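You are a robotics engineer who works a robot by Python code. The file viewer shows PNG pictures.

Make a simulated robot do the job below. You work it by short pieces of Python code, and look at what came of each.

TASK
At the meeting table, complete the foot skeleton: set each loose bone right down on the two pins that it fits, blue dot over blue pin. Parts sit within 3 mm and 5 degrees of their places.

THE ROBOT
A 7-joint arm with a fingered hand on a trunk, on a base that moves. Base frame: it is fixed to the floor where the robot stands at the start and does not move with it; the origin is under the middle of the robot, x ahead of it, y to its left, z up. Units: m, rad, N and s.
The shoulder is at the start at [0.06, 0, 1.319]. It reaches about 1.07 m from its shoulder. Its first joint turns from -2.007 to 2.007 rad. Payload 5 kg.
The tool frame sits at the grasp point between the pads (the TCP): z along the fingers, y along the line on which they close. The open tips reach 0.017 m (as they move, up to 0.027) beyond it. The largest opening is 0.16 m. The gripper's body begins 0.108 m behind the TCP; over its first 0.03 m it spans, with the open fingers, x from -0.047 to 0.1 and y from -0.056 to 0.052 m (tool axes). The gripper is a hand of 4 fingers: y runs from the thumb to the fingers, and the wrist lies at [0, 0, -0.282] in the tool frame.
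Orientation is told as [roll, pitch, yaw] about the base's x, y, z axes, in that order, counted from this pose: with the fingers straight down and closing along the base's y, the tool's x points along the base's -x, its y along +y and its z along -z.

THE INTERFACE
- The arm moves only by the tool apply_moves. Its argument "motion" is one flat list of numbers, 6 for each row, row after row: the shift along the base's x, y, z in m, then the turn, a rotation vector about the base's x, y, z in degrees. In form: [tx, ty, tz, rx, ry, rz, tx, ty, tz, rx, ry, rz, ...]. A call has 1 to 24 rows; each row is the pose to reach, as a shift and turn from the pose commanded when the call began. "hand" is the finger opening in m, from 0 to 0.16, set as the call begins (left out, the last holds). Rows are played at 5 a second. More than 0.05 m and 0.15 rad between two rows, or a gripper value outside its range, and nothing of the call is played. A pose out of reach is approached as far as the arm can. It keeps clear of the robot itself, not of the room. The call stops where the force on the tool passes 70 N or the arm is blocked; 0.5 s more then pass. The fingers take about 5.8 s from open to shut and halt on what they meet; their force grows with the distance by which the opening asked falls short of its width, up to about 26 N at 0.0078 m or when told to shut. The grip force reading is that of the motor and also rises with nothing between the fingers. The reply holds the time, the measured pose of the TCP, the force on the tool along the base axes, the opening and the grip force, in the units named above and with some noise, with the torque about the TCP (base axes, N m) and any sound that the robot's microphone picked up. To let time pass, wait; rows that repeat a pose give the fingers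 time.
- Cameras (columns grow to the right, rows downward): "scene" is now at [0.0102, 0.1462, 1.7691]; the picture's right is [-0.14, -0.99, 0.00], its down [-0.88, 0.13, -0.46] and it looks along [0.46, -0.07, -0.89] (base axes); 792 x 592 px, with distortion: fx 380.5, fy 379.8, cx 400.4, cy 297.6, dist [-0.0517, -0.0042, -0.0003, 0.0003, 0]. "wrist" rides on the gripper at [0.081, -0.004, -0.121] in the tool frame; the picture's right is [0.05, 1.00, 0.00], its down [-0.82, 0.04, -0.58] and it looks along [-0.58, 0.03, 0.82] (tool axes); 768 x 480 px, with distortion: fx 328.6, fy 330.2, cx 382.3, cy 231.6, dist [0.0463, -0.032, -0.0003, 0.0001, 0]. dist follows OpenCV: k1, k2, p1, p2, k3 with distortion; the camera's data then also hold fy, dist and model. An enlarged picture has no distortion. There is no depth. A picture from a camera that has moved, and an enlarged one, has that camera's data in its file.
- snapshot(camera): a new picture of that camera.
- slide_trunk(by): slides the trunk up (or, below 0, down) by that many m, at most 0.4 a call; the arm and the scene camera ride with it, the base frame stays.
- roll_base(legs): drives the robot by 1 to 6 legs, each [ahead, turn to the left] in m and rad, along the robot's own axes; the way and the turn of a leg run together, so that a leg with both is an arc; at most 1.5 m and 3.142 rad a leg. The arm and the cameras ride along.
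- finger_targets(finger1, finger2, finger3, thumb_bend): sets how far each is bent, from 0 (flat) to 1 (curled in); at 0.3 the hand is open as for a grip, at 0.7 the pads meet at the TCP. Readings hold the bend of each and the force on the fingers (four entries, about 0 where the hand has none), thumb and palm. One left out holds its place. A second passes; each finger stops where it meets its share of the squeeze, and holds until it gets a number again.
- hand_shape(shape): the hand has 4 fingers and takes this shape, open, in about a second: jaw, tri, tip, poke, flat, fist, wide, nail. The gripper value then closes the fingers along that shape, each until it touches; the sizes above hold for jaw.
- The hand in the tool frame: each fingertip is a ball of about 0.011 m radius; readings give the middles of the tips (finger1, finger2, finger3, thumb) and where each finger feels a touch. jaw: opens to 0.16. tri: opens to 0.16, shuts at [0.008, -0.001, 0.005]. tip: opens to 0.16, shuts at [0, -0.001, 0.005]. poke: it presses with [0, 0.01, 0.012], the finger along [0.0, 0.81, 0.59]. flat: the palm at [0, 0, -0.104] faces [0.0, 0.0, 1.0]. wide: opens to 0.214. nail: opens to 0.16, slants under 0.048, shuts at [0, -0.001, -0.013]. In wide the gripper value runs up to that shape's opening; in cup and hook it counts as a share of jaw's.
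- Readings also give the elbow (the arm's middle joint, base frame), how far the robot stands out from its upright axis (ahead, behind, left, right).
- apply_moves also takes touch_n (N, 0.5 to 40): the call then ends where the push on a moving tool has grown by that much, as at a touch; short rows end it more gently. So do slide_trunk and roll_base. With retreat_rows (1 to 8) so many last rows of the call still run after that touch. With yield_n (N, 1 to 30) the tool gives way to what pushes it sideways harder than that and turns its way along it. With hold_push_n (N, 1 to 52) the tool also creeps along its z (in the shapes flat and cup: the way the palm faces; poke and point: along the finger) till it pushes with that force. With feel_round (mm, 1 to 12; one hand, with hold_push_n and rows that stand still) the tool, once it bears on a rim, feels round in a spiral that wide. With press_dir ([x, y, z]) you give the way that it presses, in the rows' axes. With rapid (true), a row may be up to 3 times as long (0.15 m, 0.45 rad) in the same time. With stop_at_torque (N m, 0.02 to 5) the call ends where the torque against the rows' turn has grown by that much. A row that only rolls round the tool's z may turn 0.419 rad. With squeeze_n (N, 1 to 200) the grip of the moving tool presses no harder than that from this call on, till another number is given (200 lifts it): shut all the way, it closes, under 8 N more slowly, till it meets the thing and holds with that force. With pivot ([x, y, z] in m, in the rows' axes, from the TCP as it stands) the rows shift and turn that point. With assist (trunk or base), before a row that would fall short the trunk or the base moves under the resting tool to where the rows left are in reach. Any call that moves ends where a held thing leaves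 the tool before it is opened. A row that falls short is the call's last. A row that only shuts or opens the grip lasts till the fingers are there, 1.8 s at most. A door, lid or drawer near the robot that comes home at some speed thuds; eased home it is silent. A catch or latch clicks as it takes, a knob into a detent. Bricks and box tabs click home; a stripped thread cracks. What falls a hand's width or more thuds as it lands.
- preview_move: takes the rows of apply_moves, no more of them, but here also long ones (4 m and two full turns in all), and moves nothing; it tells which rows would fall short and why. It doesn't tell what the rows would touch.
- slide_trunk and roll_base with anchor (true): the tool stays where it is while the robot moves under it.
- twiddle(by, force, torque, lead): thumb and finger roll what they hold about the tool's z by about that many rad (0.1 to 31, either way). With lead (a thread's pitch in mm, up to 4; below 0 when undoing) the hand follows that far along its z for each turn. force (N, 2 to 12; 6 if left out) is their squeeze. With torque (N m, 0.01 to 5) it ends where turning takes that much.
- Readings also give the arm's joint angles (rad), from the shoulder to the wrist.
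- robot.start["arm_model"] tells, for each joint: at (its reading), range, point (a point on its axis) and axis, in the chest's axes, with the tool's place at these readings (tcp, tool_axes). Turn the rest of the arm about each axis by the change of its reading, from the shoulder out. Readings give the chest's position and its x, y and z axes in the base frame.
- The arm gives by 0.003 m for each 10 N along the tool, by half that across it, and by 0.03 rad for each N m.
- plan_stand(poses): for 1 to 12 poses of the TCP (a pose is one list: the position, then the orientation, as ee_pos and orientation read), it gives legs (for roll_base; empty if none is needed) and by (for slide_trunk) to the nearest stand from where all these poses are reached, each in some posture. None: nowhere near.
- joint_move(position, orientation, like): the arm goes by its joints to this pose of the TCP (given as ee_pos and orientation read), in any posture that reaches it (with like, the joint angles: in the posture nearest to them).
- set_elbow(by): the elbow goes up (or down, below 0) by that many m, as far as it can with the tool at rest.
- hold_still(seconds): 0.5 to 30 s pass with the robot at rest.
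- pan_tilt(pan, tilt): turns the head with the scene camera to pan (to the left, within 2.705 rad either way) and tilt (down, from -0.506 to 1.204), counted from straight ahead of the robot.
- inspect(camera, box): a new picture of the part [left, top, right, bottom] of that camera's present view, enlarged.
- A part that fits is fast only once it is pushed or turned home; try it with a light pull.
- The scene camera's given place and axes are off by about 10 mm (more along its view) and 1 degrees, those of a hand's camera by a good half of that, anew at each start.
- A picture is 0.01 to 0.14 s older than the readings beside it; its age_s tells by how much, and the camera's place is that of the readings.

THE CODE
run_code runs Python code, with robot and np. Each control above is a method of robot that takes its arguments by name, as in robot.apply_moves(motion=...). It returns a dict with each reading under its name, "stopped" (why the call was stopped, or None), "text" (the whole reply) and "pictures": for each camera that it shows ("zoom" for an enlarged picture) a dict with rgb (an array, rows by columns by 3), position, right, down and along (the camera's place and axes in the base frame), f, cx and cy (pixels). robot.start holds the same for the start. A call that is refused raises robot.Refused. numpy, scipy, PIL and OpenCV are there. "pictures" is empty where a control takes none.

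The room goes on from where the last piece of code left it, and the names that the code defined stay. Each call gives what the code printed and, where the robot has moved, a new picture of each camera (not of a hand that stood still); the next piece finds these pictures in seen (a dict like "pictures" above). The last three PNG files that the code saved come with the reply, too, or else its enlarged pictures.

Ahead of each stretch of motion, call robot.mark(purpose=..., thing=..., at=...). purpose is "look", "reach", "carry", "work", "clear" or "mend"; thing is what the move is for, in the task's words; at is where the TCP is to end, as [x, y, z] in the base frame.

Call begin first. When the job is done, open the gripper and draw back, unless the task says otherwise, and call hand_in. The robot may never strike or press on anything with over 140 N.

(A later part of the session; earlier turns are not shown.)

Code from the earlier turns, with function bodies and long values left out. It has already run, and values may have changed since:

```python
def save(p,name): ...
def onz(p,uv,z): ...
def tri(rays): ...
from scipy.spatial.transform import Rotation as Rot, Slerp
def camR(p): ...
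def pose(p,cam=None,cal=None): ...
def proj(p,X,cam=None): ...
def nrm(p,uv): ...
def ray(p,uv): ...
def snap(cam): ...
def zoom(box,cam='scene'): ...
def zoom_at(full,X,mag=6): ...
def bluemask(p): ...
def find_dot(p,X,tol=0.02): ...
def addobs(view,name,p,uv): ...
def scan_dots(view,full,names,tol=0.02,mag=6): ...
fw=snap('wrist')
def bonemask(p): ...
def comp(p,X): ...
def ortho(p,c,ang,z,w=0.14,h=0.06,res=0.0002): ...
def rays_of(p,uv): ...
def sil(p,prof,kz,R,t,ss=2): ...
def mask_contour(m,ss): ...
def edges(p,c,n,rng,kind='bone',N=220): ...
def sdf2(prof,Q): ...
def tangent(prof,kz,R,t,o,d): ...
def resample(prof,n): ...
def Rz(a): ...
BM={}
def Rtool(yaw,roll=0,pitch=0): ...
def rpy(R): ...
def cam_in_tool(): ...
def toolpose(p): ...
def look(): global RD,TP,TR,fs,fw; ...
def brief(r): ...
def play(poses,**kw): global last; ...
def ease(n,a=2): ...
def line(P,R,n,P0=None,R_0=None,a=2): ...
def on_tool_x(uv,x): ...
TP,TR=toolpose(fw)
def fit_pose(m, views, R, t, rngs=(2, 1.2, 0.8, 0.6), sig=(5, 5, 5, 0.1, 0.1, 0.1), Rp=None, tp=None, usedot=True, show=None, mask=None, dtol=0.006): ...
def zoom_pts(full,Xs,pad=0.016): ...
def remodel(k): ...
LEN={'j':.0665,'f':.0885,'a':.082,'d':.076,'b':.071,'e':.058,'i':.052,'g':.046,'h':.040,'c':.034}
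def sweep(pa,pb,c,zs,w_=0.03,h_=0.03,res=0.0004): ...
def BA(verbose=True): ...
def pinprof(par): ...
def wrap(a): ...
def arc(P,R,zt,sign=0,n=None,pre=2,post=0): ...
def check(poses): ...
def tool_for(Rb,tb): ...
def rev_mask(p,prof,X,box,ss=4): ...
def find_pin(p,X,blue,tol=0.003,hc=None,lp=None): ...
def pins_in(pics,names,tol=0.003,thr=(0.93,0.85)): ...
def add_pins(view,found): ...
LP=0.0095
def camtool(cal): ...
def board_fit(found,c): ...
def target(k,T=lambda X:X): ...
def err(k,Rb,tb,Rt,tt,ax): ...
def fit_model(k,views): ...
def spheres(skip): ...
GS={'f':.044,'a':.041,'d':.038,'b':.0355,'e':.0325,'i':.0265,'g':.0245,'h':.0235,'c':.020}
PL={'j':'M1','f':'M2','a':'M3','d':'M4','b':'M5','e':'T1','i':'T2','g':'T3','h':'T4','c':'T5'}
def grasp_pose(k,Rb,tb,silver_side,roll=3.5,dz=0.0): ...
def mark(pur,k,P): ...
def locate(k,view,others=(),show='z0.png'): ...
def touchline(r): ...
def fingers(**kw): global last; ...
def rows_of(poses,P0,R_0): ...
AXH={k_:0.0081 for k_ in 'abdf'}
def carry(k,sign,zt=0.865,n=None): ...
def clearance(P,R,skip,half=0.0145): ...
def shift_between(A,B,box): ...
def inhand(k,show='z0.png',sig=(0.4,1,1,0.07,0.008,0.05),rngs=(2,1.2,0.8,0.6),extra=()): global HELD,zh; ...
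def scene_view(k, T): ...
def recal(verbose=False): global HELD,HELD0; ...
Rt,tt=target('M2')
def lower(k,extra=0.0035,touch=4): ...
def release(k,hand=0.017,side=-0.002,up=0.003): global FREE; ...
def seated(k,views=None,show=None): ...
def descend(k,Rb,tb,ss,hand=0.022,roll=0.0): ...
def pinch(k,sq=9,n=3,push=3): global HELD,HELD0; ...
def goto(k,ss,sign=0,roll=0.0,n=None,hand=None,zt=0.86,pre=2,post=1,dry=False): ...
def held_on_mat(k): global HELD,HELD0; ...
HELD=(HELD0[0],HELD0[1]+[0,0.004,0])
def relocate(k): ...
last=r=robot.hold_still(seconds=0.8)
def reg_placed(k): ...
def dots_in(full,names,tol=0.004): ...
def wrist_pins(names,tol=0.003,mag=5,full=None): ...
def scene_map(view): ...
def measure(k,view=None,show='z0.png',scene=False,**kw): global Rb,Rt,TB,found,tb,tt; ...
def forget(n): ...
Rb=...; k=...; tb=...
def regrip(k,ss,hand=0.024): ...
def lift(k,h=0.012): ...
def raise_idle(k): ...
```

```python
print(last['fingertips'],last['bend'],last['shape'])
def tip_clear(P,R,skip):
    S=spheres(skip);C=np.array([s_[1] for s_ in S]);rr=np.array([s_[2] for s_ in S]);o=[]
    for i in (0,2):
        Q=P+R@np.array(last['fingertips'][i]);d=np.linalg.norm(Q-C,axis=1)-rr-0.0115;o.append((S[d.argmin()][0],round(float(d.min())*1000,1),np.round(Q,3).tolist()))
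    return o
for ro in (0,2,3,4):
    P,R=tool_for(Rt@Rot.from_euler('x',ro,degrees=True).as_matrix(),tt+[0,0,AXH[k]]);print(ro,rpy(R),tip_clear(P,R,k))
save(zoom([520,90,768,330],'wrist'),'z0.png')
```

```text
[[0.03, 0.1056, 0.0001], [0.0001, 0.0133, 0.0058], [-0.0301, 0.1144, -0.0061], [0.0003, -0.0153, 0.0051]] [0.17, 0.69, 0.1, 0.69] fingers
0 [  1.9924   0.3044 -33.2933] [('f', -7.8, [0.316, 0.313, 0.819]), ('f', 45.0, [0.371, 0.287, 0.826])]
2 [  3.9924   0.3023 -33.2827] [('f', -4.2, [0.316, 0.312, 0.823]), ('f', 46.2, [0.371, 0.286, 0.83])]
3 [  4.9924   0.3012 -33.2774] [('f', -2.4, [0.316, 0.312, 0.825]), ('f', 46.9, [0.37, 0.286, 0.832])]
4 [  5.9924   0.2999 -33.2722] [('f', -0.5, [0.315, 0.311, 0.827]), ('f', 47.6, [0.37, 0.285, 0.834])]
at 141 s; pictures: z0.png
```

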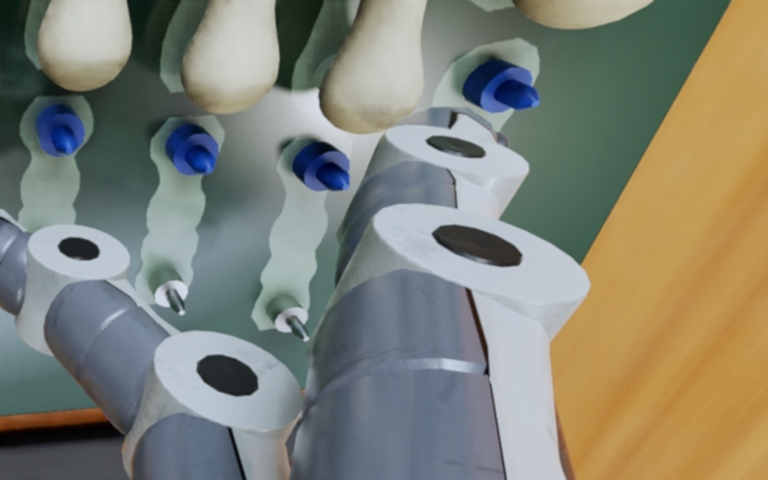

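```python
def lower(k,extra=0.003,touch=4,roll=0.0):
    Rr=Rt@Rot.from_euler('x',roll,degrees=True).as_matrix()
    P1,R=tool_for(Rr,tt+[0,0,LP+0.0015]+Rr[:,2]*AXH[k]);D=LP+0.0015+extra;n=int(np.ceil(D/0.0013))
    r=play(line(P1,R,max(3 if roll else 2,int(np.linalg.norm(P1-TP)/0.003)+1),a=0)+[(P1-[0,0,D*i/n],R) for i in range(1,n+1)],touch_n=touch);touchline(r);return r
r=lower(k,roll=3.5,touch=3)
measure(k,scene=True,sig=(0.7,1,1.5,0.07,0.03,0.05))
```

```text
t 144.2 stop stopped in row 13: the force on the tool changed by as much as was asked; the commanded pose now lies on the row's line, as far along as the tool got pos [0.2832, 0.2072, 0.8181] F [-0.5, -0.7, 1.6] T [-0.01, -0.01, -0.05] w 0.1085 gf 4.4 ff [0.0, 4.4, 0.1, 0.0, 4.6, 0.0] tips [[0.0001, 0.0133, 0.0058], [0.0003, -0.0152, 0.0046]]
['touch: [-, [-0.0003, 0.005, 0.0082], -, [-0.0003, -0.0057, 0.0087]]'] [0.17, 0.69, 0.1, 0.69] idle z 0.0001 -0.0061
 fit [(129, 0.08, True)] t [0.2838 0.2069 0.8052] rpy [  2.5   -0.01 -33.46] sd [0.38 0.12 0.6 ] [0.95 0.48 0.37]
 in-hand change since last mm [-0.05  0.26  0.05] deg [-0.7   0.05 -0.21] grip pt in tool [ 0.0004 -0.0001  0.0116]
 board shift mm [ 0.13 -0.69 -0.54] deg 0.08 {'T1b': 0.05, 'T3b': 0.02, 'T4b': 0.02}
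 hole-pin (along,side,up) mm [0.16 0.26 0.69]
 hole-pin (along,side,up) mm [0.16 0.14 0.7 ]
 rpy err [ 2.5  -0.01 -0.19]
at 144 s; pictures: scene, wrist, z0.png
```

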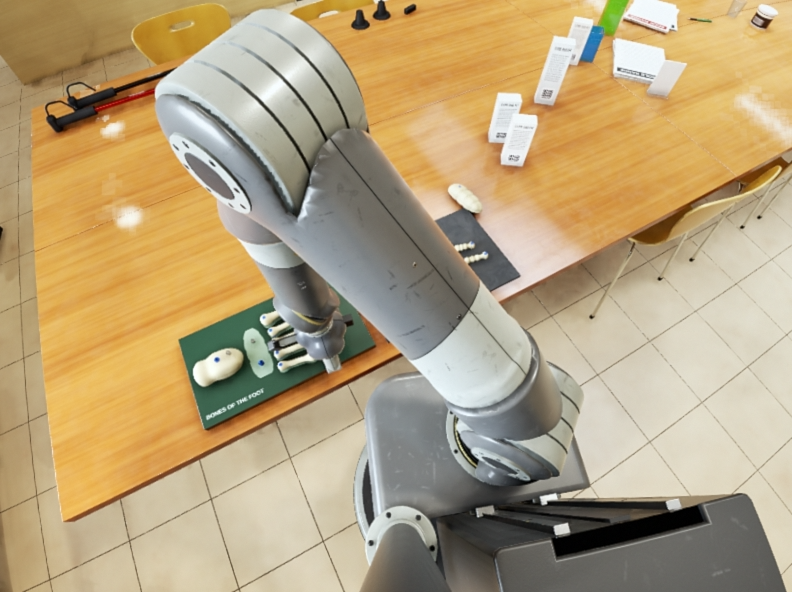

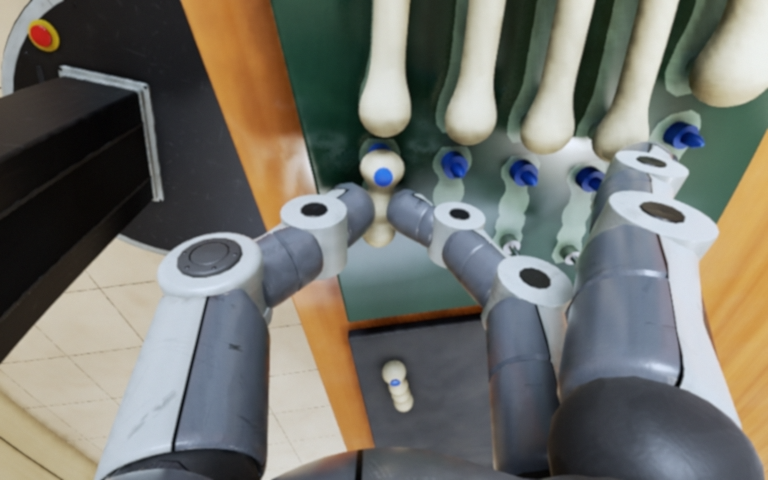

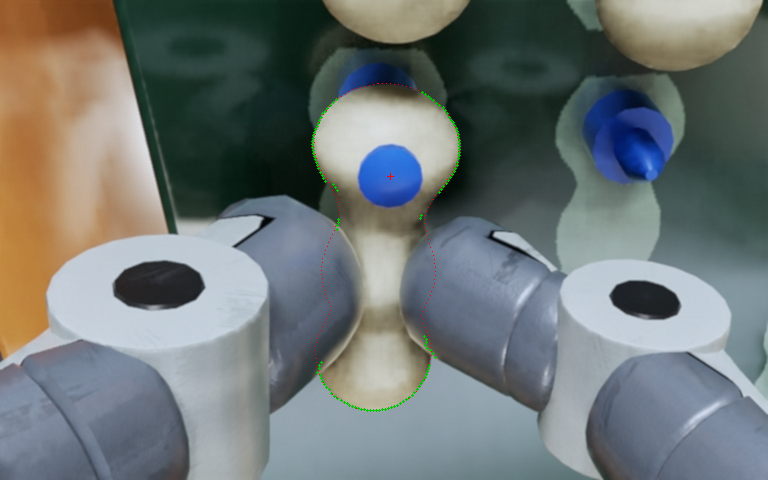

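```python
r=release(k,hand=0.02,side=0.0,up=0.002)
if max(r['finger forces'])<1.5 and r['gripper_width']>0.0135:
    k='h';GS.update(h=.020,g=.023,i=.026,e=.028)
    if goto(k,True,pre=3,zt=0.85):
        reg_placed('c');scene_map('s17')
        Rb,tb=locate(k,'w17',['i'])
        seated('c',show='z1.png')
```

```text
t 146.0 stop None pos [0.2844, 0.206, 0.8182] F [-0.5, 0.1, 0.6] T [0.0, -0.02, 0.02] w 0.0184 gf 0.1 ff [0.1, 0.0, 0.0, 0.0, 0.1, 0.1] tips [[0.0, 0.021, 0.0071], [0.0006, -0.0231, 0.0049]]
[] [0.02, 0.65, 0.01, 0.65] idle z -0.0126 -0.0147
{'thumb': ('i', 1.4)}
rows 19 max step 0.036 0.012
every row is in reach
fingertips at the last pose, as now bent (base frame): [[0.79, 0.239, 0.839], [0.747, 0.142, 0.819], [0.837, 0.202, 0.841], [0.718, 0.108, 0.821]]
t 150.1 stop None pos [0.7332, 0.1265, 0.8255] F [0.5, 0.9, -0.6] T [-0.01, 0.0, 0.02] w 0.0184 gf 0.0 ff [0.0, 0.0, 0.0, 0.1, 0.1, 0.0] tips [[0.0, 0.021, 0.0071], [0.0006, -0.0231, 0.0049]]
[0.195, 0.796, -0.026, 1.836, -0.117, 0.592, -0.468] [0.02, 0.65, 0.01, 0.65]
s17 ['T1b', 'T1s', 'T2b', 'T2s', 'T3b', 'T3s', 'T4b', 'T4s', 'TARb', 'TARs', 'Pj', 'Pf', 'Pa', 'Pd', 'Pb', 'Pc']
w17 h (array([380.7814, 232.6546]), array([8.2, 9.8])) True
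w17 i None False
scene [-2.07 12.9  -8.72  6.65  3.58  1.15] [0.99 1.01 0.89 0.99 0.96 0.78]
wrist [ 0.71  3.03 -6.12  0.19  0.87 -5.16] [0.27 0.4  0.46 1.03 0.91 0.78] rms 0.052 gap res [ 0.8729 -0.1194] cam in tool [ 0.0824 -0.003  -0.1275]
h t [0.7483 0.1106 0.7867] rpy [  0.   0. 140.] kz 1.01 dot [0.  0.  9.6] med 0.09
 fit [(210, 0.07, True)] t [0.7479 0.1105 0.7862] rpy [ -0.09  -0.02 140.37] sd [0.24 0.12 0.42] [0.91 0.28 0.26]
 scene pins 2 [-0.21  0.32  0.09] [0.02 0.03 0.01]
 fit [(217, 0.07, True)] t [0.2677 0.2183 0.8053] rpy [  0.45   0.63 -33.26] sd [0.21 0.38 1.09] [1.79 1.4  0.5 ]
 hole-pin (along,side,up) mm [0.34 0.1  0.19]
 hole-pin (along,side,up) mm [ 0.34  0.15 -0.19]
 rpy err [0.45 0.63 0.08]
at 150 s; pictures: scene, wrist, z0.png, z1.png
```

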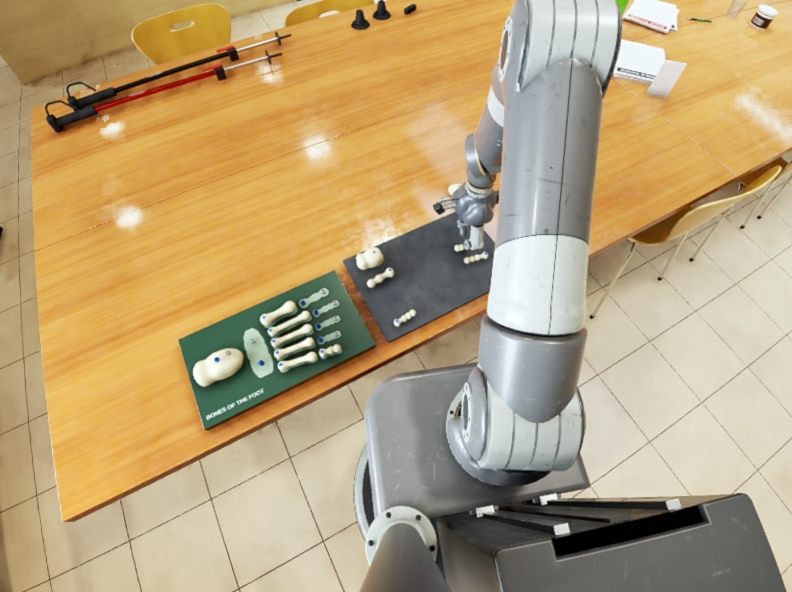

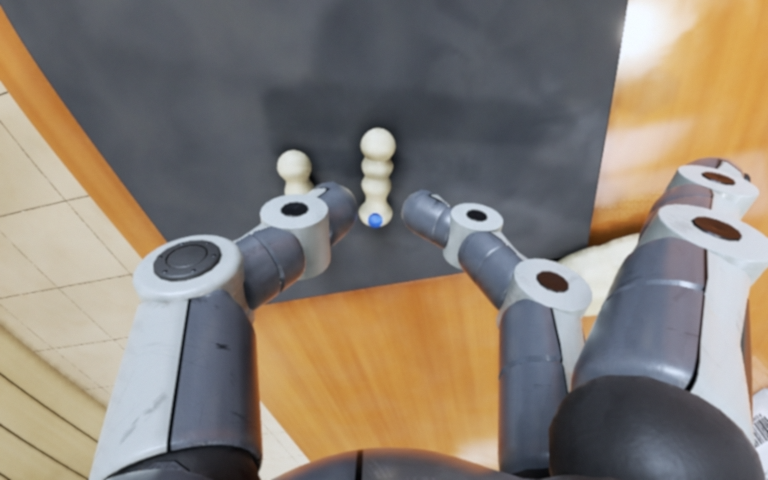

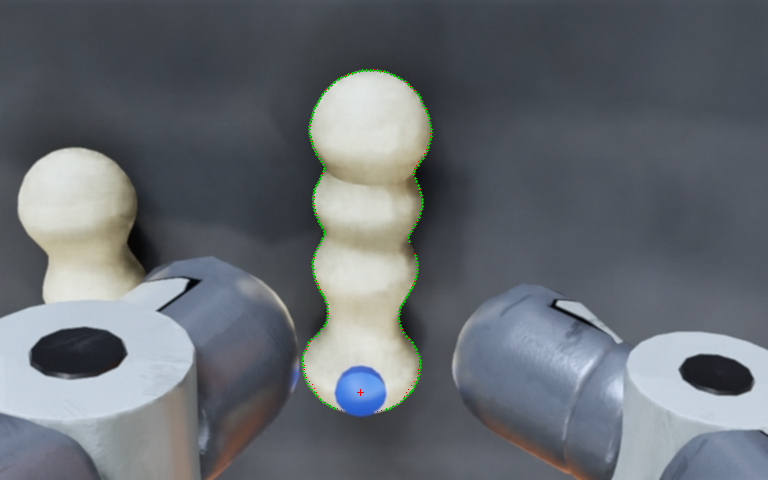

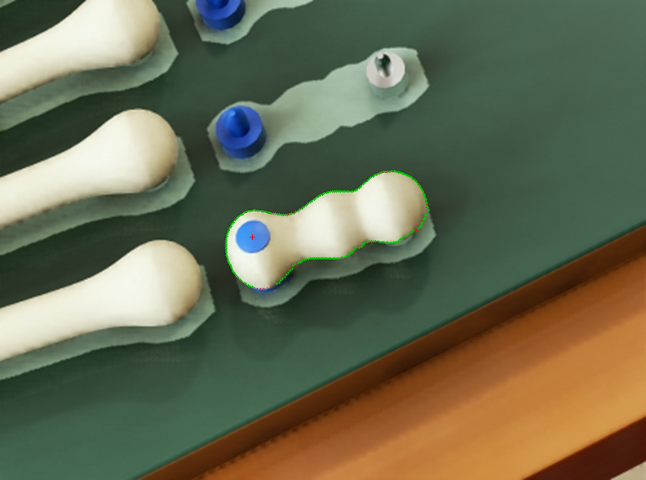

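```python
def carry(k,sign,zt=0.855,n=None,post=1,roll=0.0):
    Rt,tt=target(PL[k]);P,R=tool_for(Rt@Rot.from_euler('x',roll,degrees=True).as_matrix(),tt+[0,0,AXH[k]+LP+0.007]);poses=arc(P,R,zt,sign,pre=0,post=post,n=n)
    if 'every row is in reach' not in check(poses): return None
    r=play(poses);touchline(r);return r
if descend(k,Rb,tb,True,hand=0.02) and pinch(k,sq=4) and lift(k,0.016):
    r=carry(k,+1,n=24,post=0)
    if r and r['stopped'] is None: measure(k,'w18',scene=True)
```

```text
t 152.8 stop stopped in row 11: the force on the tool changed by as much as was asked; the commanded pose now lies on the row's line, as far along as the tool got pos [0.7323, 0.1257, 0.7991] F [-0.1, -0.2, -0.4] T [-0.02, 0.03, -0.01] w 0.0187 gf 0.1 ff [0.1, 0.0, 0.0, 0.0, 0.7, 0.0] tips [[0.0, 0.021, 0.0071], [-0.0003, -0.0231, 0.0044]]
['touch: [-, -, -, [-0.007, -0.026, 0.0182]]'] [0.02, 0.65, 0.01, 0.65] idle z -0.0126 -0.0147
 fit [(190, 0.11, True)] t [0.7477 0.1101 0.7872] rpy [ -0.32  -0.   140.51] sd [0.27 0.15 0.38] [1.06 0.28 0.31]
grip point in tool [-0.001  -0.001   0.0122]
t 154.5 stop None pos [0.7322, 0.1256, 0.7989] F [-0.8, -0.4, 2.8] T [-0.03, 0.05, 0.0] w 0.0047 gf 4.0 ff [0.0, 4.2, 0.0, 0.1, 6.0, 0.1] tips [[0.0002, 0.0113, 0.006], [-0.0001, -0.0157, 0.0046]]
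['touch: [-, [0.0002, 0.0041, 0.0107], -, [-0.0013, -0.0096, 0.0119]]'] [0.12, 0.69, 0.14, 0.68] idle z -0.0038 -0.0015
[-0.51, -0.94, 3.01]
 fit [(130, 0.13, True)] t [0.7475 0.1101 0.7876] rpy [ -0.11   0.04 140.67] sd [0.27 0.22 0.38] [1.43 0.28 0.38]
grip point in tool [-0.0009 -0.001   0.0118]
t 155.5 stop None pos [0.7336, 0.1256, 0.8118] F [0.4, -0.7, -0.1] T [-0.03, 0.01, -0.02] w 0.0045 gf 4.7 ff [0.1, 3.7, 0.0, 0.0, 3.6, 0.0] tips [[0.0004, 0.0113, 0.0071], [-0.0001, -0.0157, 0.0046]]
['touch: [-, [0.0001, 0.0044, 0.0095], -, [-0.0004, -0.0068, 0.0094]]'] [0.13, 0.69, 0.14, 0.68] idle z -0.0033 -0.0015
 fit [(133, 0.11, True)] t [0.7323 0.1238 0.8007] rpy [  1.83   0.07 140.41] sd [0.23 0.12 0.35] [1.36 0.42 0.36]
 in-hand change since last mm [0.17 0.09 0.05] deg [ 1.9   0.08 -0.18] grip pt in tool [-0.0007 -0.0011  0.0118]
rows 24 max step 0.028 0.145
every row is in reach
fingertips at the last pose, as now bent (base frame): [[0.28, 0.126, 0.841], [0.302, 0.226, 0.827], [0.229, 0.157, 0.839], [0.316, 0.251, 0.829]]
t 160.6 stop None pos [0.3078, 0.236, 0.8336] F [0.0, -1.3, -0.7] T [0.04, -0.03, 0.03] w 0.0045 gf 3.3 ff [0.0, 3.6, 0.0, 0.0, 3.6, 0.0] tips [[0.0004, 0.0113, 0.0071], [-0.0001, -0.0157, 0.0046]]
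['touch: [-, [-0.0005, 0.0042, 0.0089], -, [-0.0003, -0.0054, 0.0089]]'] [0.13, 0.69, 0.14, 0.68] idle z -0.0033 -0.0015
 board shift mm [-0.4   0.44 -1.72] deg -0.07 {'T1b': 0.05, 'T1s': 0.11, 'T2b': 0.08, 'T2s': 0.06, 'T3s': 0.07}
scene [-2.15 12.81 -8.75  6.52  3.66  1.16] [0.98 1.   0.86 0.98 0.95 0.76]
wrist [ 0.8   3.1  -6.2   0.54  0.46 -5.36] [0.25 0.39 0.45 0.98 0.88 0.75] rms 0.053 gap res [ 0.9139 -0.1191] cam in tool [ 0.0823 -0.0029 -0.1276]
 fit [(123, 0.16, True)] t [0.3071 0.2371 0.8206] rpy [ -0.59  -0.21 -29.39] sd [0.26 0.12 0.39] [1.41 0.42 0.39]
 in-hand change since last mm [-0.25 -0.06 -0.48] deg [-0.64 -0.17  0.13] grip pt in tool [-0.0009 -0.001   0.0122]
 board shift mm [-0.34  0.31 -1.37] deg -0.05 {'T1b': 0.03, 'T1s': 0.08, 'T2b': 0.04, 'T2s': 0.05, 'T3s': 0.06}
 hole-pin (along,side,up) mm [ 0.43 -1.31 16.88]
 hole-pin (along,side,up) mm [ 0.43 -1.32 17.03]
 rpy err [-0.59 -0.21 -0.01]
at 161 s; pictures: scene, wrist, z0.png
```

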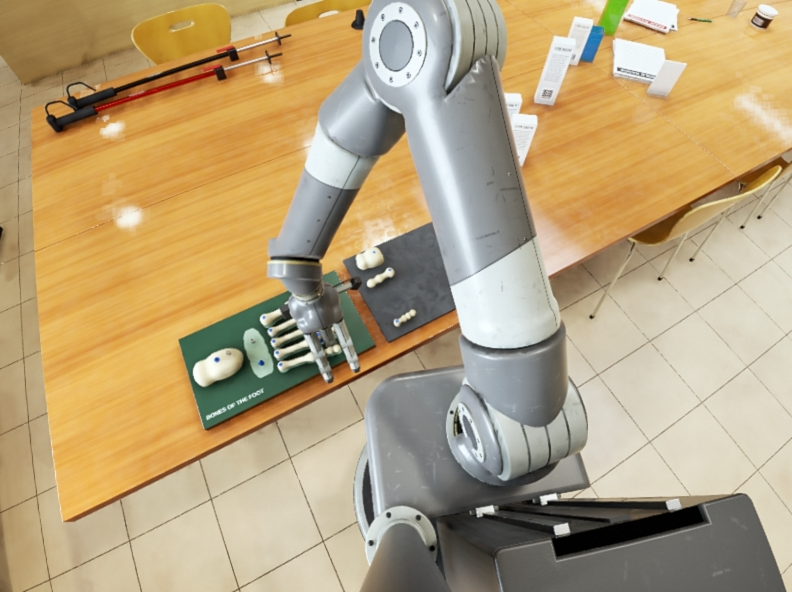

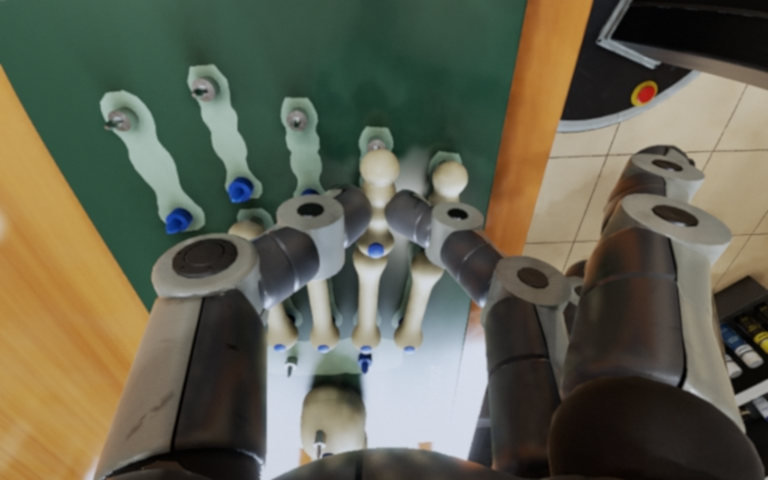

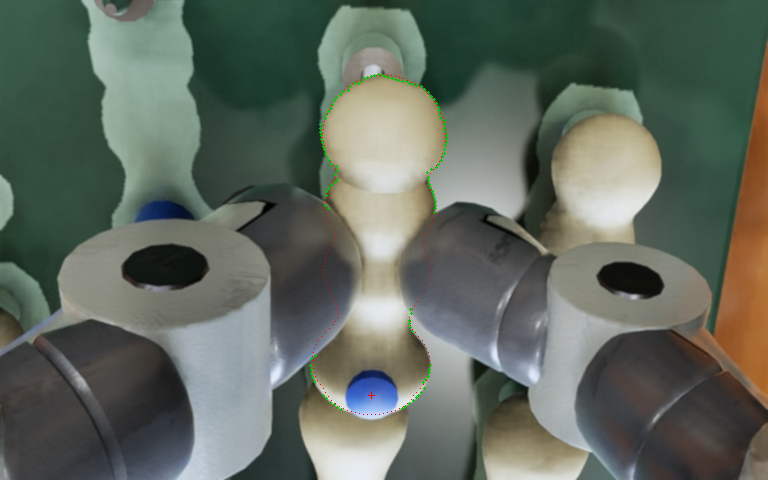

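```python
r=lower(k,touch=3.5)
measure(k,scene=False,sig=(0.7,1,1.5,0.07,0.03,0.05))
```

```text
t 164.0 stop stopped in row 14: the force on the tool changed by as much as was asked; the commanded pose now lies on the row's line, as far along as the tool got pos [0.3075, 0.2387, 0.8159] F [1.3, -0.9, 2.3] T [0.01, -0.02, -0.03] w 0.0044 gf 4.0 ff [0.1, 5.0, 0.0, 0.0, 4.2, 0.0] tips [[0.0004, 0.0113, 0.0071], [-0.0001, -0.0157, 0.0046]]
['touch: [-, [-0.0006, 0.0055, 0.0101], -, [0.0, -0.0057, 0.0082]]'] [0.13, 0.69, 0.14, 0.68] idle z -0.0033 -0.0015
 fit [(113, 0.16, True)] t [0.3068 0.2397 0.803 ] rpy [  0.63  -0.65 -29.62] sd [0.37 0.15 0.58] [1.71 0.98 0.45]
 in-hand change since last mm [ 0.08 -0.22  0.1 ] deg [ 0.59 -0.75 -0.28] grip pt in tool [-0.0009 -0.0008  0.0121]
 board shift mm [-0.83  0.97 -1.15] deg 0.07 {'T1b': 0.04, 'T1s': 0.1, 'T2b': 0.03, 'T2s': 0.06, 'T3s': 0.1}
 hole-pin (along,side,up) mm [-0.3   0.72 -1.02]
 hole-pin (along,side,up) mm [-0.3   0.47 -0.57]
 rpy err [ 0.63 -0.65 -0.36]
at 164 s; pictures: scene, wrist, z0.png
```

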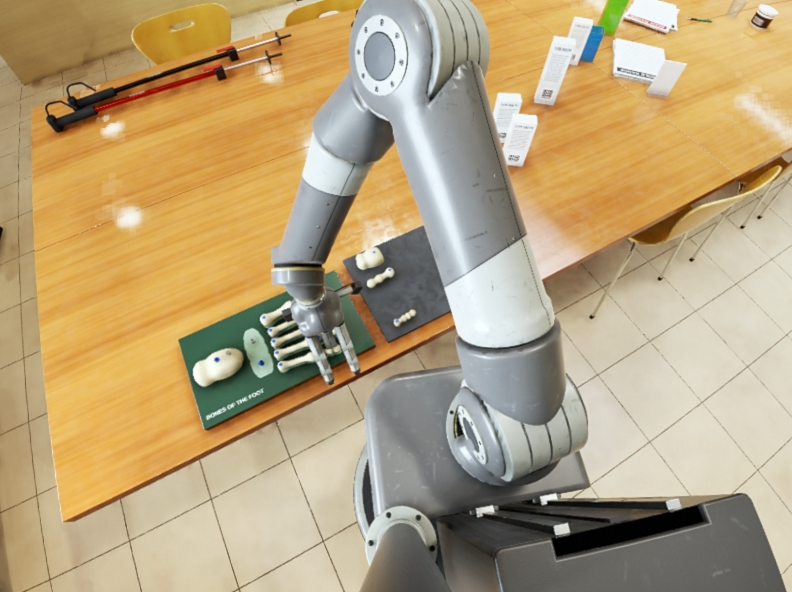

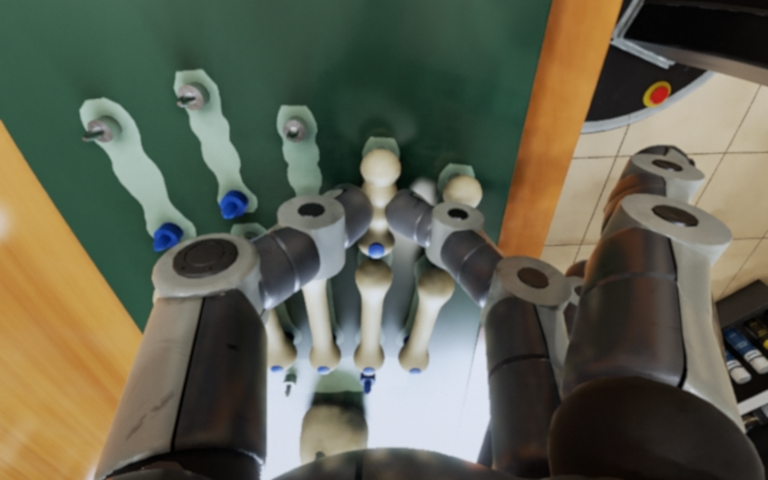

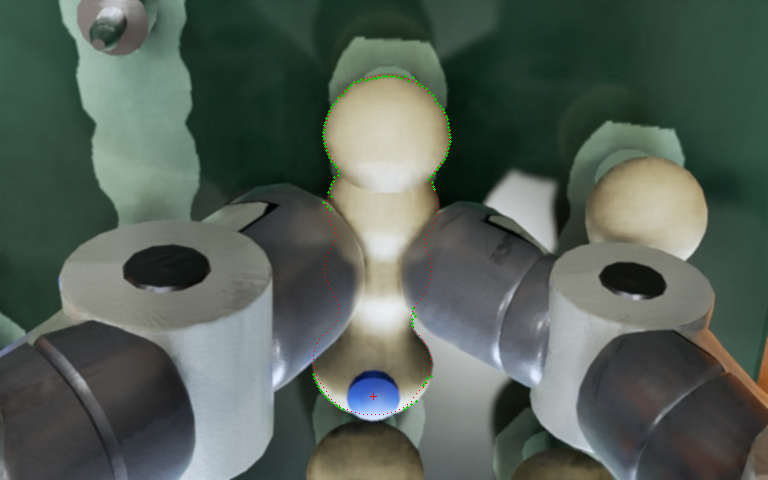

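```python
r=release(k,hand=0.019,side=-0.001,up=0.002)
if max(r['finger forces'])<1.5 and r['gripper_width']>0.0135:
    k='g'
    if goto(k,True,pre=3,zt=0.85):
        reg_placed('h');scene_map('s19')
        Rb,tb=locate(k,'w19',['e'])
        seated('h',show='z1.png')
        P,R=grasp_pose(k,Rb,tb,True,roll=0);txt=check(line(P-[0,0,0.004],R,4))
```

```text
t 165.9 stop None pos [0.3084, 0.2389, 0.8189] F [-0.2, 1.1, 0.2] T [0.02, -0.01, 0.03] w 0.019 gf 0.0 ff [0.1, 0.0, 0.0, 0.1, 0.0, 0.0] tips [[0.0002, 0.0201, 0.0058], [0.0005, -0.0224, 0.0043]]
[] [0.04, 0.65, 0.02, 0.66] idle z -0.0113 -0.0128
{}
rows 11 max step 0.040 0.040
every row is in reach
fingertips at the last pose, as now bent (base frame): [[0.453, 0.002, 0.836], [0.455, 0.107, 0.819], [0.395, 0.018, 0.838], [0.469, 0.147, 0.82]]
t 168.5 stop None pos [0.4632, 0.1268, 0.8244] F [-0.3, -0.6, -0.2] T [0.0, -0.04, 0.01] w 0.0194 gf 0.0 ff [0.0, 0.0, 0.1, 0.1, 0.0, 0.0] tips [[0.0002, 0.0201, 0.0058], [0.0005, -0.0224, 0.0043]]
[0.234, 0.648, 0.483, 2.421, -1.222, 0.361, -2.414] [0.05, 0.65, 0.02, 0.66]
s19 ['T1b', 'T1s', 'T2b', 'T2s', 'T3b', 'T3s', 'TARb', 'Pj', 'Pf', 'Pa', 'Pd', 'Pb', 'Pc', 'Ph']
w19 g (array([392.652 , 232.8432]), array([8.3, 8.9])) True
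w19 e (array([405.7554, 235.678 ]), array([8.4, 8.6])) True
scene [-2.   12.73 -8.79  6.44  3.59  1.02] [0.97 0.98 0.84 0.97 0.95 0.75]
wrist [ 0.72  3.13 -6.12  0.54  0.52 -5.53] [0.24 0.38 0.44 0.92 0.85 0.74] rms 0.052 gap res [ 0.8103 -0.1342] cam in tool [ 0.0823 -0.003  -0.1276]
g t [0.4395 0.1323 0.7862] rpy [  0.    0.  -18.3] kz 1.02 dot [0.  0.  9.6] med 0.07
 fit [(203, 0.13, True)] t [0.4395 0.1316 0.7856] rpy [  0.16  -0.05 -18.43] sd [0.26 0.14 0.42] [1.   0.28 0.26]
 scene pins 2 [-0.15  0.19  0.05] [0.02 0.02 0.01]
 fit [(202, 0.11, True)] t [0.2902 0.2478 0.8059] rpy [  0.02  -0.53 -29.42] sd [0.21 0.38 1.01] [1.94 1.35 0.51]
 hole-pin (along,side,up) mm [-0.05  0.02  0.96]
 hole-pin (along,side,up) mm [-0.05 -0.05  1.33]
 rpy err [ 0.02 -0.53 -0.1 ]
rows 4 max step 0.011 0.003
every row is in reach
fingertips at the last pose, as now bent (base frame): [[0.451, 0.001, 0.803], [0.454, 0.105, 0.787], [0.393, 0.017, 0.805], [0.468, 0.144, 0.789]]
at 169 s; pictures: scene, wrist, z0.png, z1.png
```

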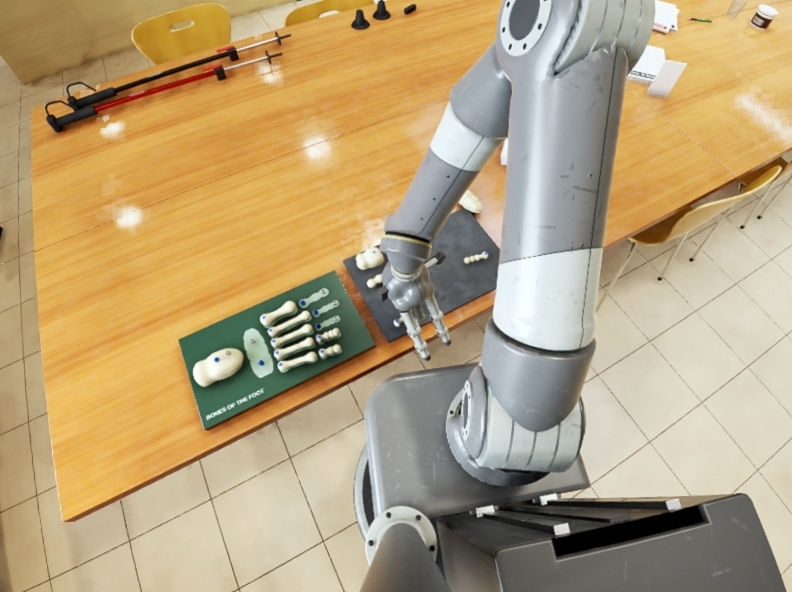

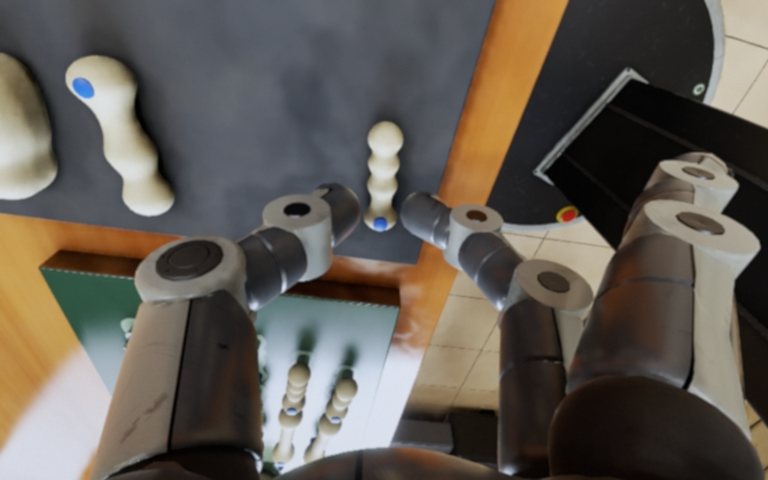

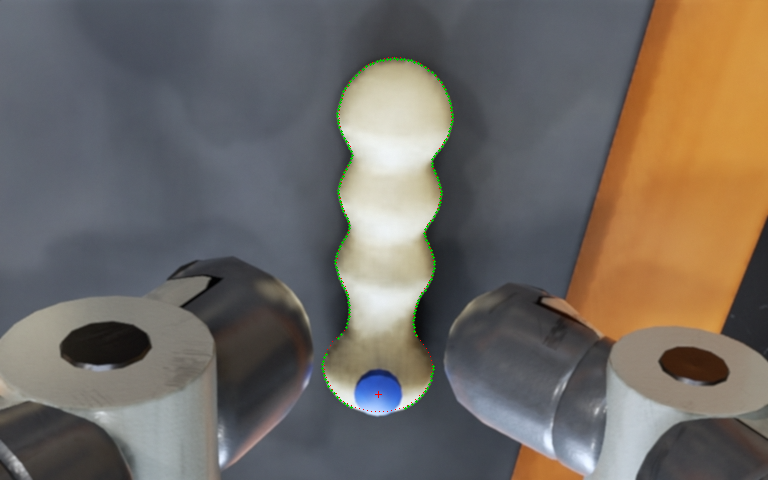

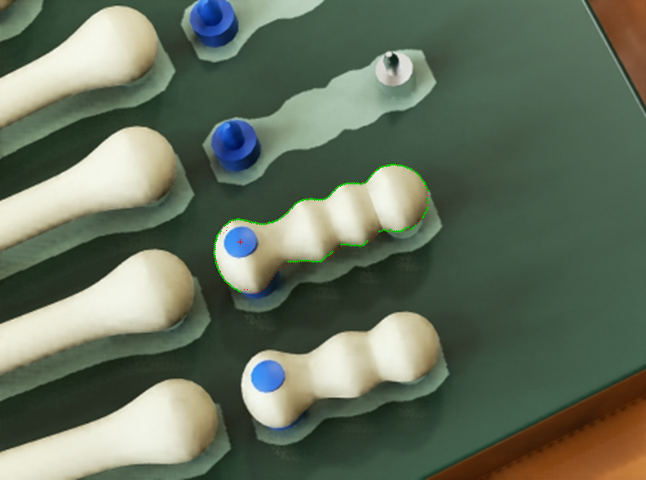

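```python
if descend(k,Rb,tb,True,hand=0.019) and pinch(k,sq=4) and lift(k,0.016):
    r=carry(k,0,zt=0.85,n=9)
    if r and r['stopped'] is None: measure(k,'w20',scene=False)
```

```text
t 170.9 stop stopped in row 9: the force on the tool changed by as much as was asked; the commanded pose now lies on the row's line, as far along as the tool got pos [0.4604, 0.1246, 0.7981] F [-0.3, -0.2, 1.1] T [0.01, -0.04, -0.02] w 0.0203 gf 0.0 ff [0.0, 0.0, 0.0, 0.0, 0.9, 0.1] tips [[0.0002, 0.0201, 0.0058], [0.0005, -0.0224, 0.0043]]
['touch: [-, -, -, [-0.0016, -0.0243, 0.019]]'] [0.05, 0.65, 0.02, 0.65] idle z -0.0089 -0.0125
 fit [(170, 0.12, True)] t [0.4384 0.1334 0.7851] rpy [  0.47  -0.12 -18.54] sd [0.26 0.19 0.36] [1.25 0.28 0.31]
grip point in tool [ 0.0004 -0.0012  0.0119]
t 172.8 stop None pos [0.4604, 0.1249, 0.7983] F [0.1, 0.1, 4.1] T [0.09, -0.04, -0.02] w 0.0062 gf 4.6 ff [0.1, 3.2, 0.1, 0.0, 6.0, 0.0] tips [[-0.0001, 0.0123, 0.0061], [-0.0003, -0.016, 0.0039]]
['touch: [-, [0.0005, 0.0053, 0.0084], -, [-0.0002, -0.0122, 0.0133]]'] [0.16, 0.69, 0.15, 0.68] idle z -0.0025 -0.0034
[0.4, 0.59, 2.21]
 fit [(149, 0.13, True)] t [0.4384 0.1329 0.7854] rpy [ -0.    -0.05 -18.54] sd [0.27 0.2  0.37] [1.34 0.28 0.32]
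grip point in tool [ 0.0007 -0.0005  0.0118]
t 173.9 stop None pos [0.46, 0.1227, 0.8127] F [-0.2, -0.1, -0.5] T [-0.02, -0.03, -0.01] w 0.006 gf 4.0 ff [0.1, 2.8, 0.0, 0.1, 2.8, 0.0] tips [[-0.0001, 0.0123, 0.0061], [-0.0003, -0.016, 0.0039]]
['touch: [-, [0.0003, 0.005, 0.0087], -, [-0.0001, -0.0059, 0.0072]]'] [0.18, 0.69, 0.18, 0.68] idle z -0.001 -0.0007
 fit [(155, 0.13, True)] t [0.4607 0.1251 0.8011] rpy [  0.71  -0.32 -18.38] sd [0.23 0.1  0.36] [1.25 0.41 0.29]
 in-hand change since last mm [-0.13  0.03 -0.56] deg [ 0.84 -0.15  0.06] grip pt in tool [ 0.0005 -0.0005  0.0124]
at 174 s; pictures: scene, wrist, z0.png
```

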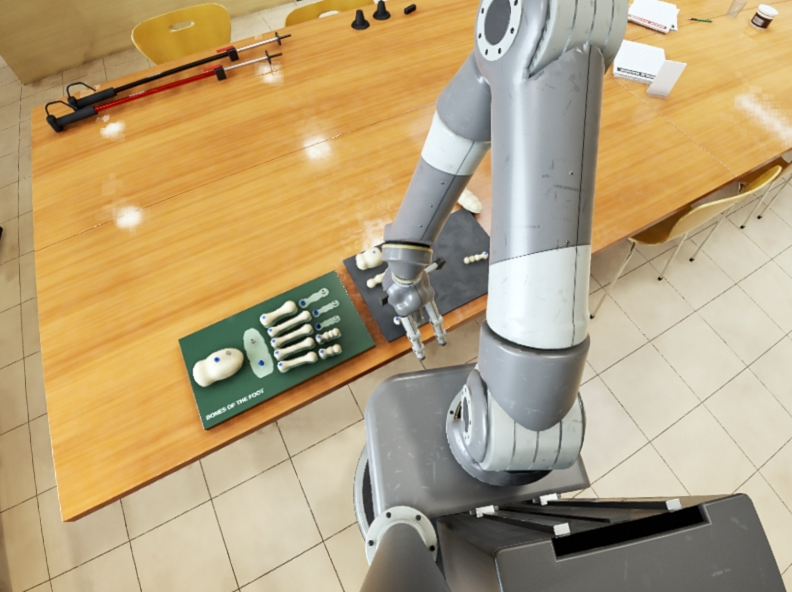

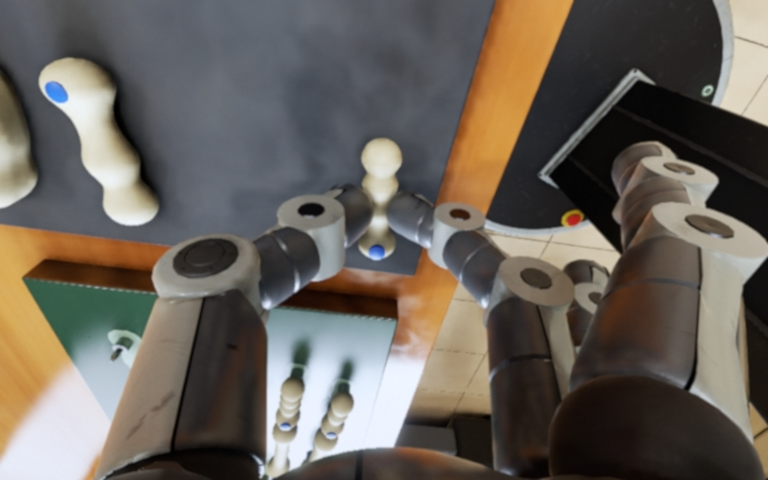

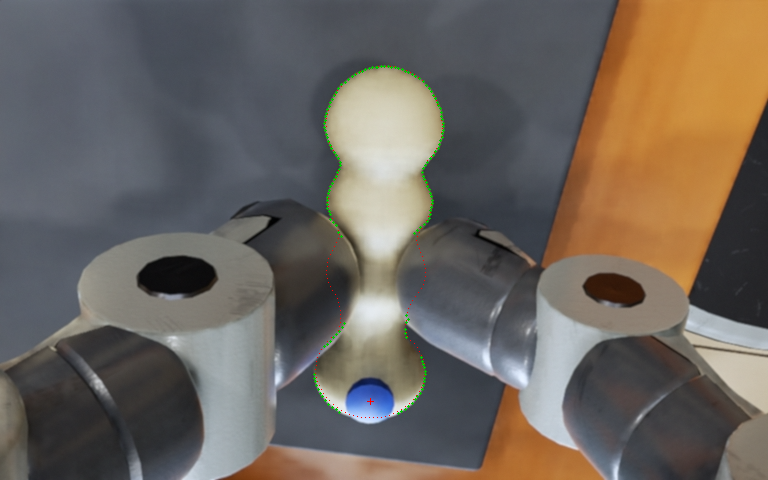

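```python
def steady(k,t=0.6):
    global last
    A=fw['rgb'].copy();uv=[np.int32(proj(fw,TP+TR@(HELD[1]+HELD[0]@x))) for x in (BM[k]['dot'],np.array([LEN[k],0,0]))]
    last=r=robot.hold_still(seconds=t);brief(r);look()
    try: s_=[shift_between(A,fw['rgb'],(u[0]-h_,u[1]-h_,u[0]+h_,u[1]+h_)) for u,h_ in zip(uv,(14,24))]
    except Exception: return False
    print(s_);return np.abs(s_).max()<0.15
if steady(k):
    r=carry(k,0,zt=0.848,n=9)
    if r and r['stopped'] is None: measure(k,'w20',scene=False)
```

```text
t 174.5 stop None pos [0.4601, 0.1226, 0.8129] F [0.5, 0.6, 0.2] T [-0.01, 0.02, -0.01] w 0.006 gf 3.7 ff [0.1, 2.8, 0.0, 0.0, 2.8, 0.1] tips [[-0.0001, 0.0123, 0.0061], [-0.0003, -0.016, 0.0039]]
[array([-0.01,  0.01], dtype=float32), array([ 0.01, -0.  ], dtype=float32)]
rows 10 max step 0.029 0.019
every row is in reach
fingertips at the last pose, as now bent (base frame): [[0.315, 0.158, 0.835], [0.328, 0.254, 0.827], [0.261, 0.183, 0.835], [0.341, 0.28, 0.829]]
t 176.8 stop None pos [0.3343, 0.265, 0.8322] F [0.3, 0.0, -0.4] T [0.0, 0.0, -0.03] w 0.006 gf 4.2 ff [0.0, 2.7, 0.0, 0.0, 2.8, 0.0] tips [[-0.0001, 0.0123, 0.0061], [-0.0003, -0.016, 0.0039]]
['touch: [-, [0.0003, 0.0052, 0.008], -, [-0.0003, -0.0053, 0.0086]]'] [0.18, 0.69, 0.18, 0.68] idle z -0.001 -0.0007
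 board shift mm [ 0.91  1.05 -0.01] deg 0.07 {'T1b': 0.03, 'T1s': 0.06, 'T2s': 0.06}
 fit [(148, 0.17, True)] t [0.3358 0.2664 0.8206] rpy [  0.72  -0.25 -25.85] sd [0.24 0.11 0.37] [1.37 0.42 0.33]
 in-hand change since last mm [ 0.03  0.09 -0.05] deg [ 0.64 -0.05 -0.23] grip pt in tool [ 0.0006 -0.0006  0.0124]
 board shift mm [ 0.91  1.05 -0.01] deg 0.07 {'T1b': 0.03, 'T1s': 0.06, 'T2s': 0.06}
 hole-pin (along,side,up) mm [ 1.02 -0.87 15.58]
 hole-pin (along,side,up) mm [ 1.02 -0.96 15.78]
 rpy err [ 0.72 -0.25 -0.11]
at 177 s; pictures: scene, wrist, z0.png
```

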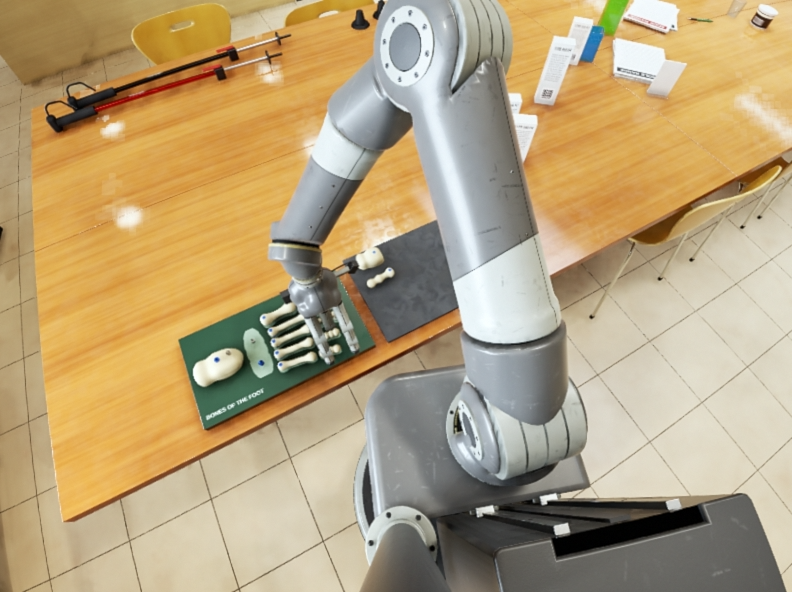

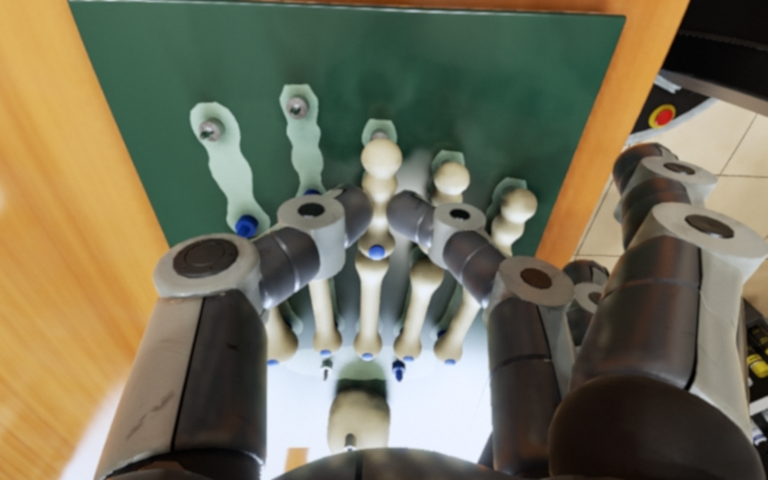

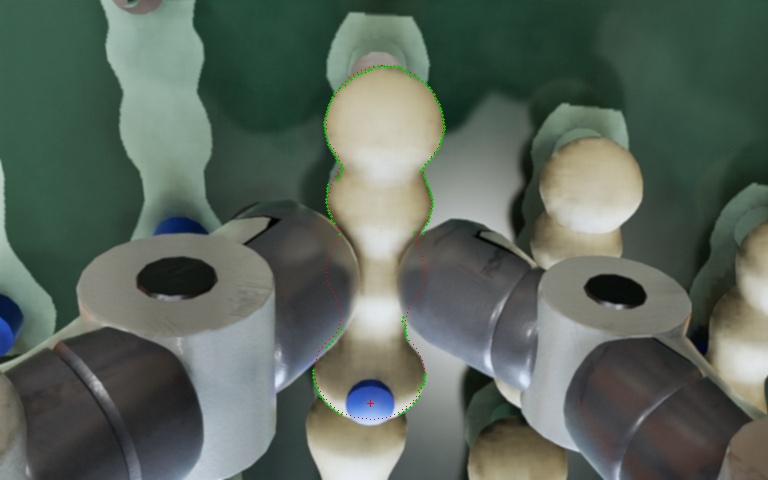

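```python
P,R=tool_for(Rt,tt+[0,0,AXH[k]]);print(tip_clear(P,R,k))
r=lower(k,touch=3.5)
measure(k,scene=False,sig=(0.7,1,1.5,0.07,0.03,0.05))
```

```text
[('c', 27.1, [0.316, 0.16, 0.82]), ('c', 15.4, [0.261, 0.185, 0.82])]
t 180.1 stop stopped in row 13: the force on the tool changed by as much as was asked; the commanded pose now lies on the row's line, as far along as the tool got pos [0.3347, 0.2674, 0.8166] F [-0.8, -1.1, 1.4] T [-0.02, 0.01, 0.01] w 0.0055 gf 4.1 ff [0.1, 3.7, 0.0, 0.0, 3.5, 0.1] tips [[-0.0001, 0.0123, 0.0061], [-0.0003, -0.016, 0.0039]]
['touch: [-, [-0.0004, 0.0051, 0.0082], -, [-0.0003, -0.0059, 0.0089]]'] [0.18, 0.69, 0.18, 0.68] idle z -0.001 -0.0007
 fit [(130, 0.16, True)] t [0.336  0.2665 0.8034] rpy [  0.55  -1.16 -26.1 ] sd [0.37 0.14 0.58] [1.69 0.9  0.4 ]
 in-hand change since last mm [-0.05 -0.06  0.21] deg [ 0.48 -1.26 -0.19] grip pt in tool [ 0.0005 -0.0005  0.0122]
 board shift mm [ 1.6  -0.9  -0.29] deg 0.06 {'T1s': 0.05, 'T2s': 0.05}
 hole-pin (along,side,up) mm [-0.23  0.84 -1.65]
 hole-pin (along,side,up) mm [-0.24  0.56 -0.72]
 rpy err [ 0.55 -1.16 -0.34]
at 180 s; pictures: scene, wrist, z0.png
```

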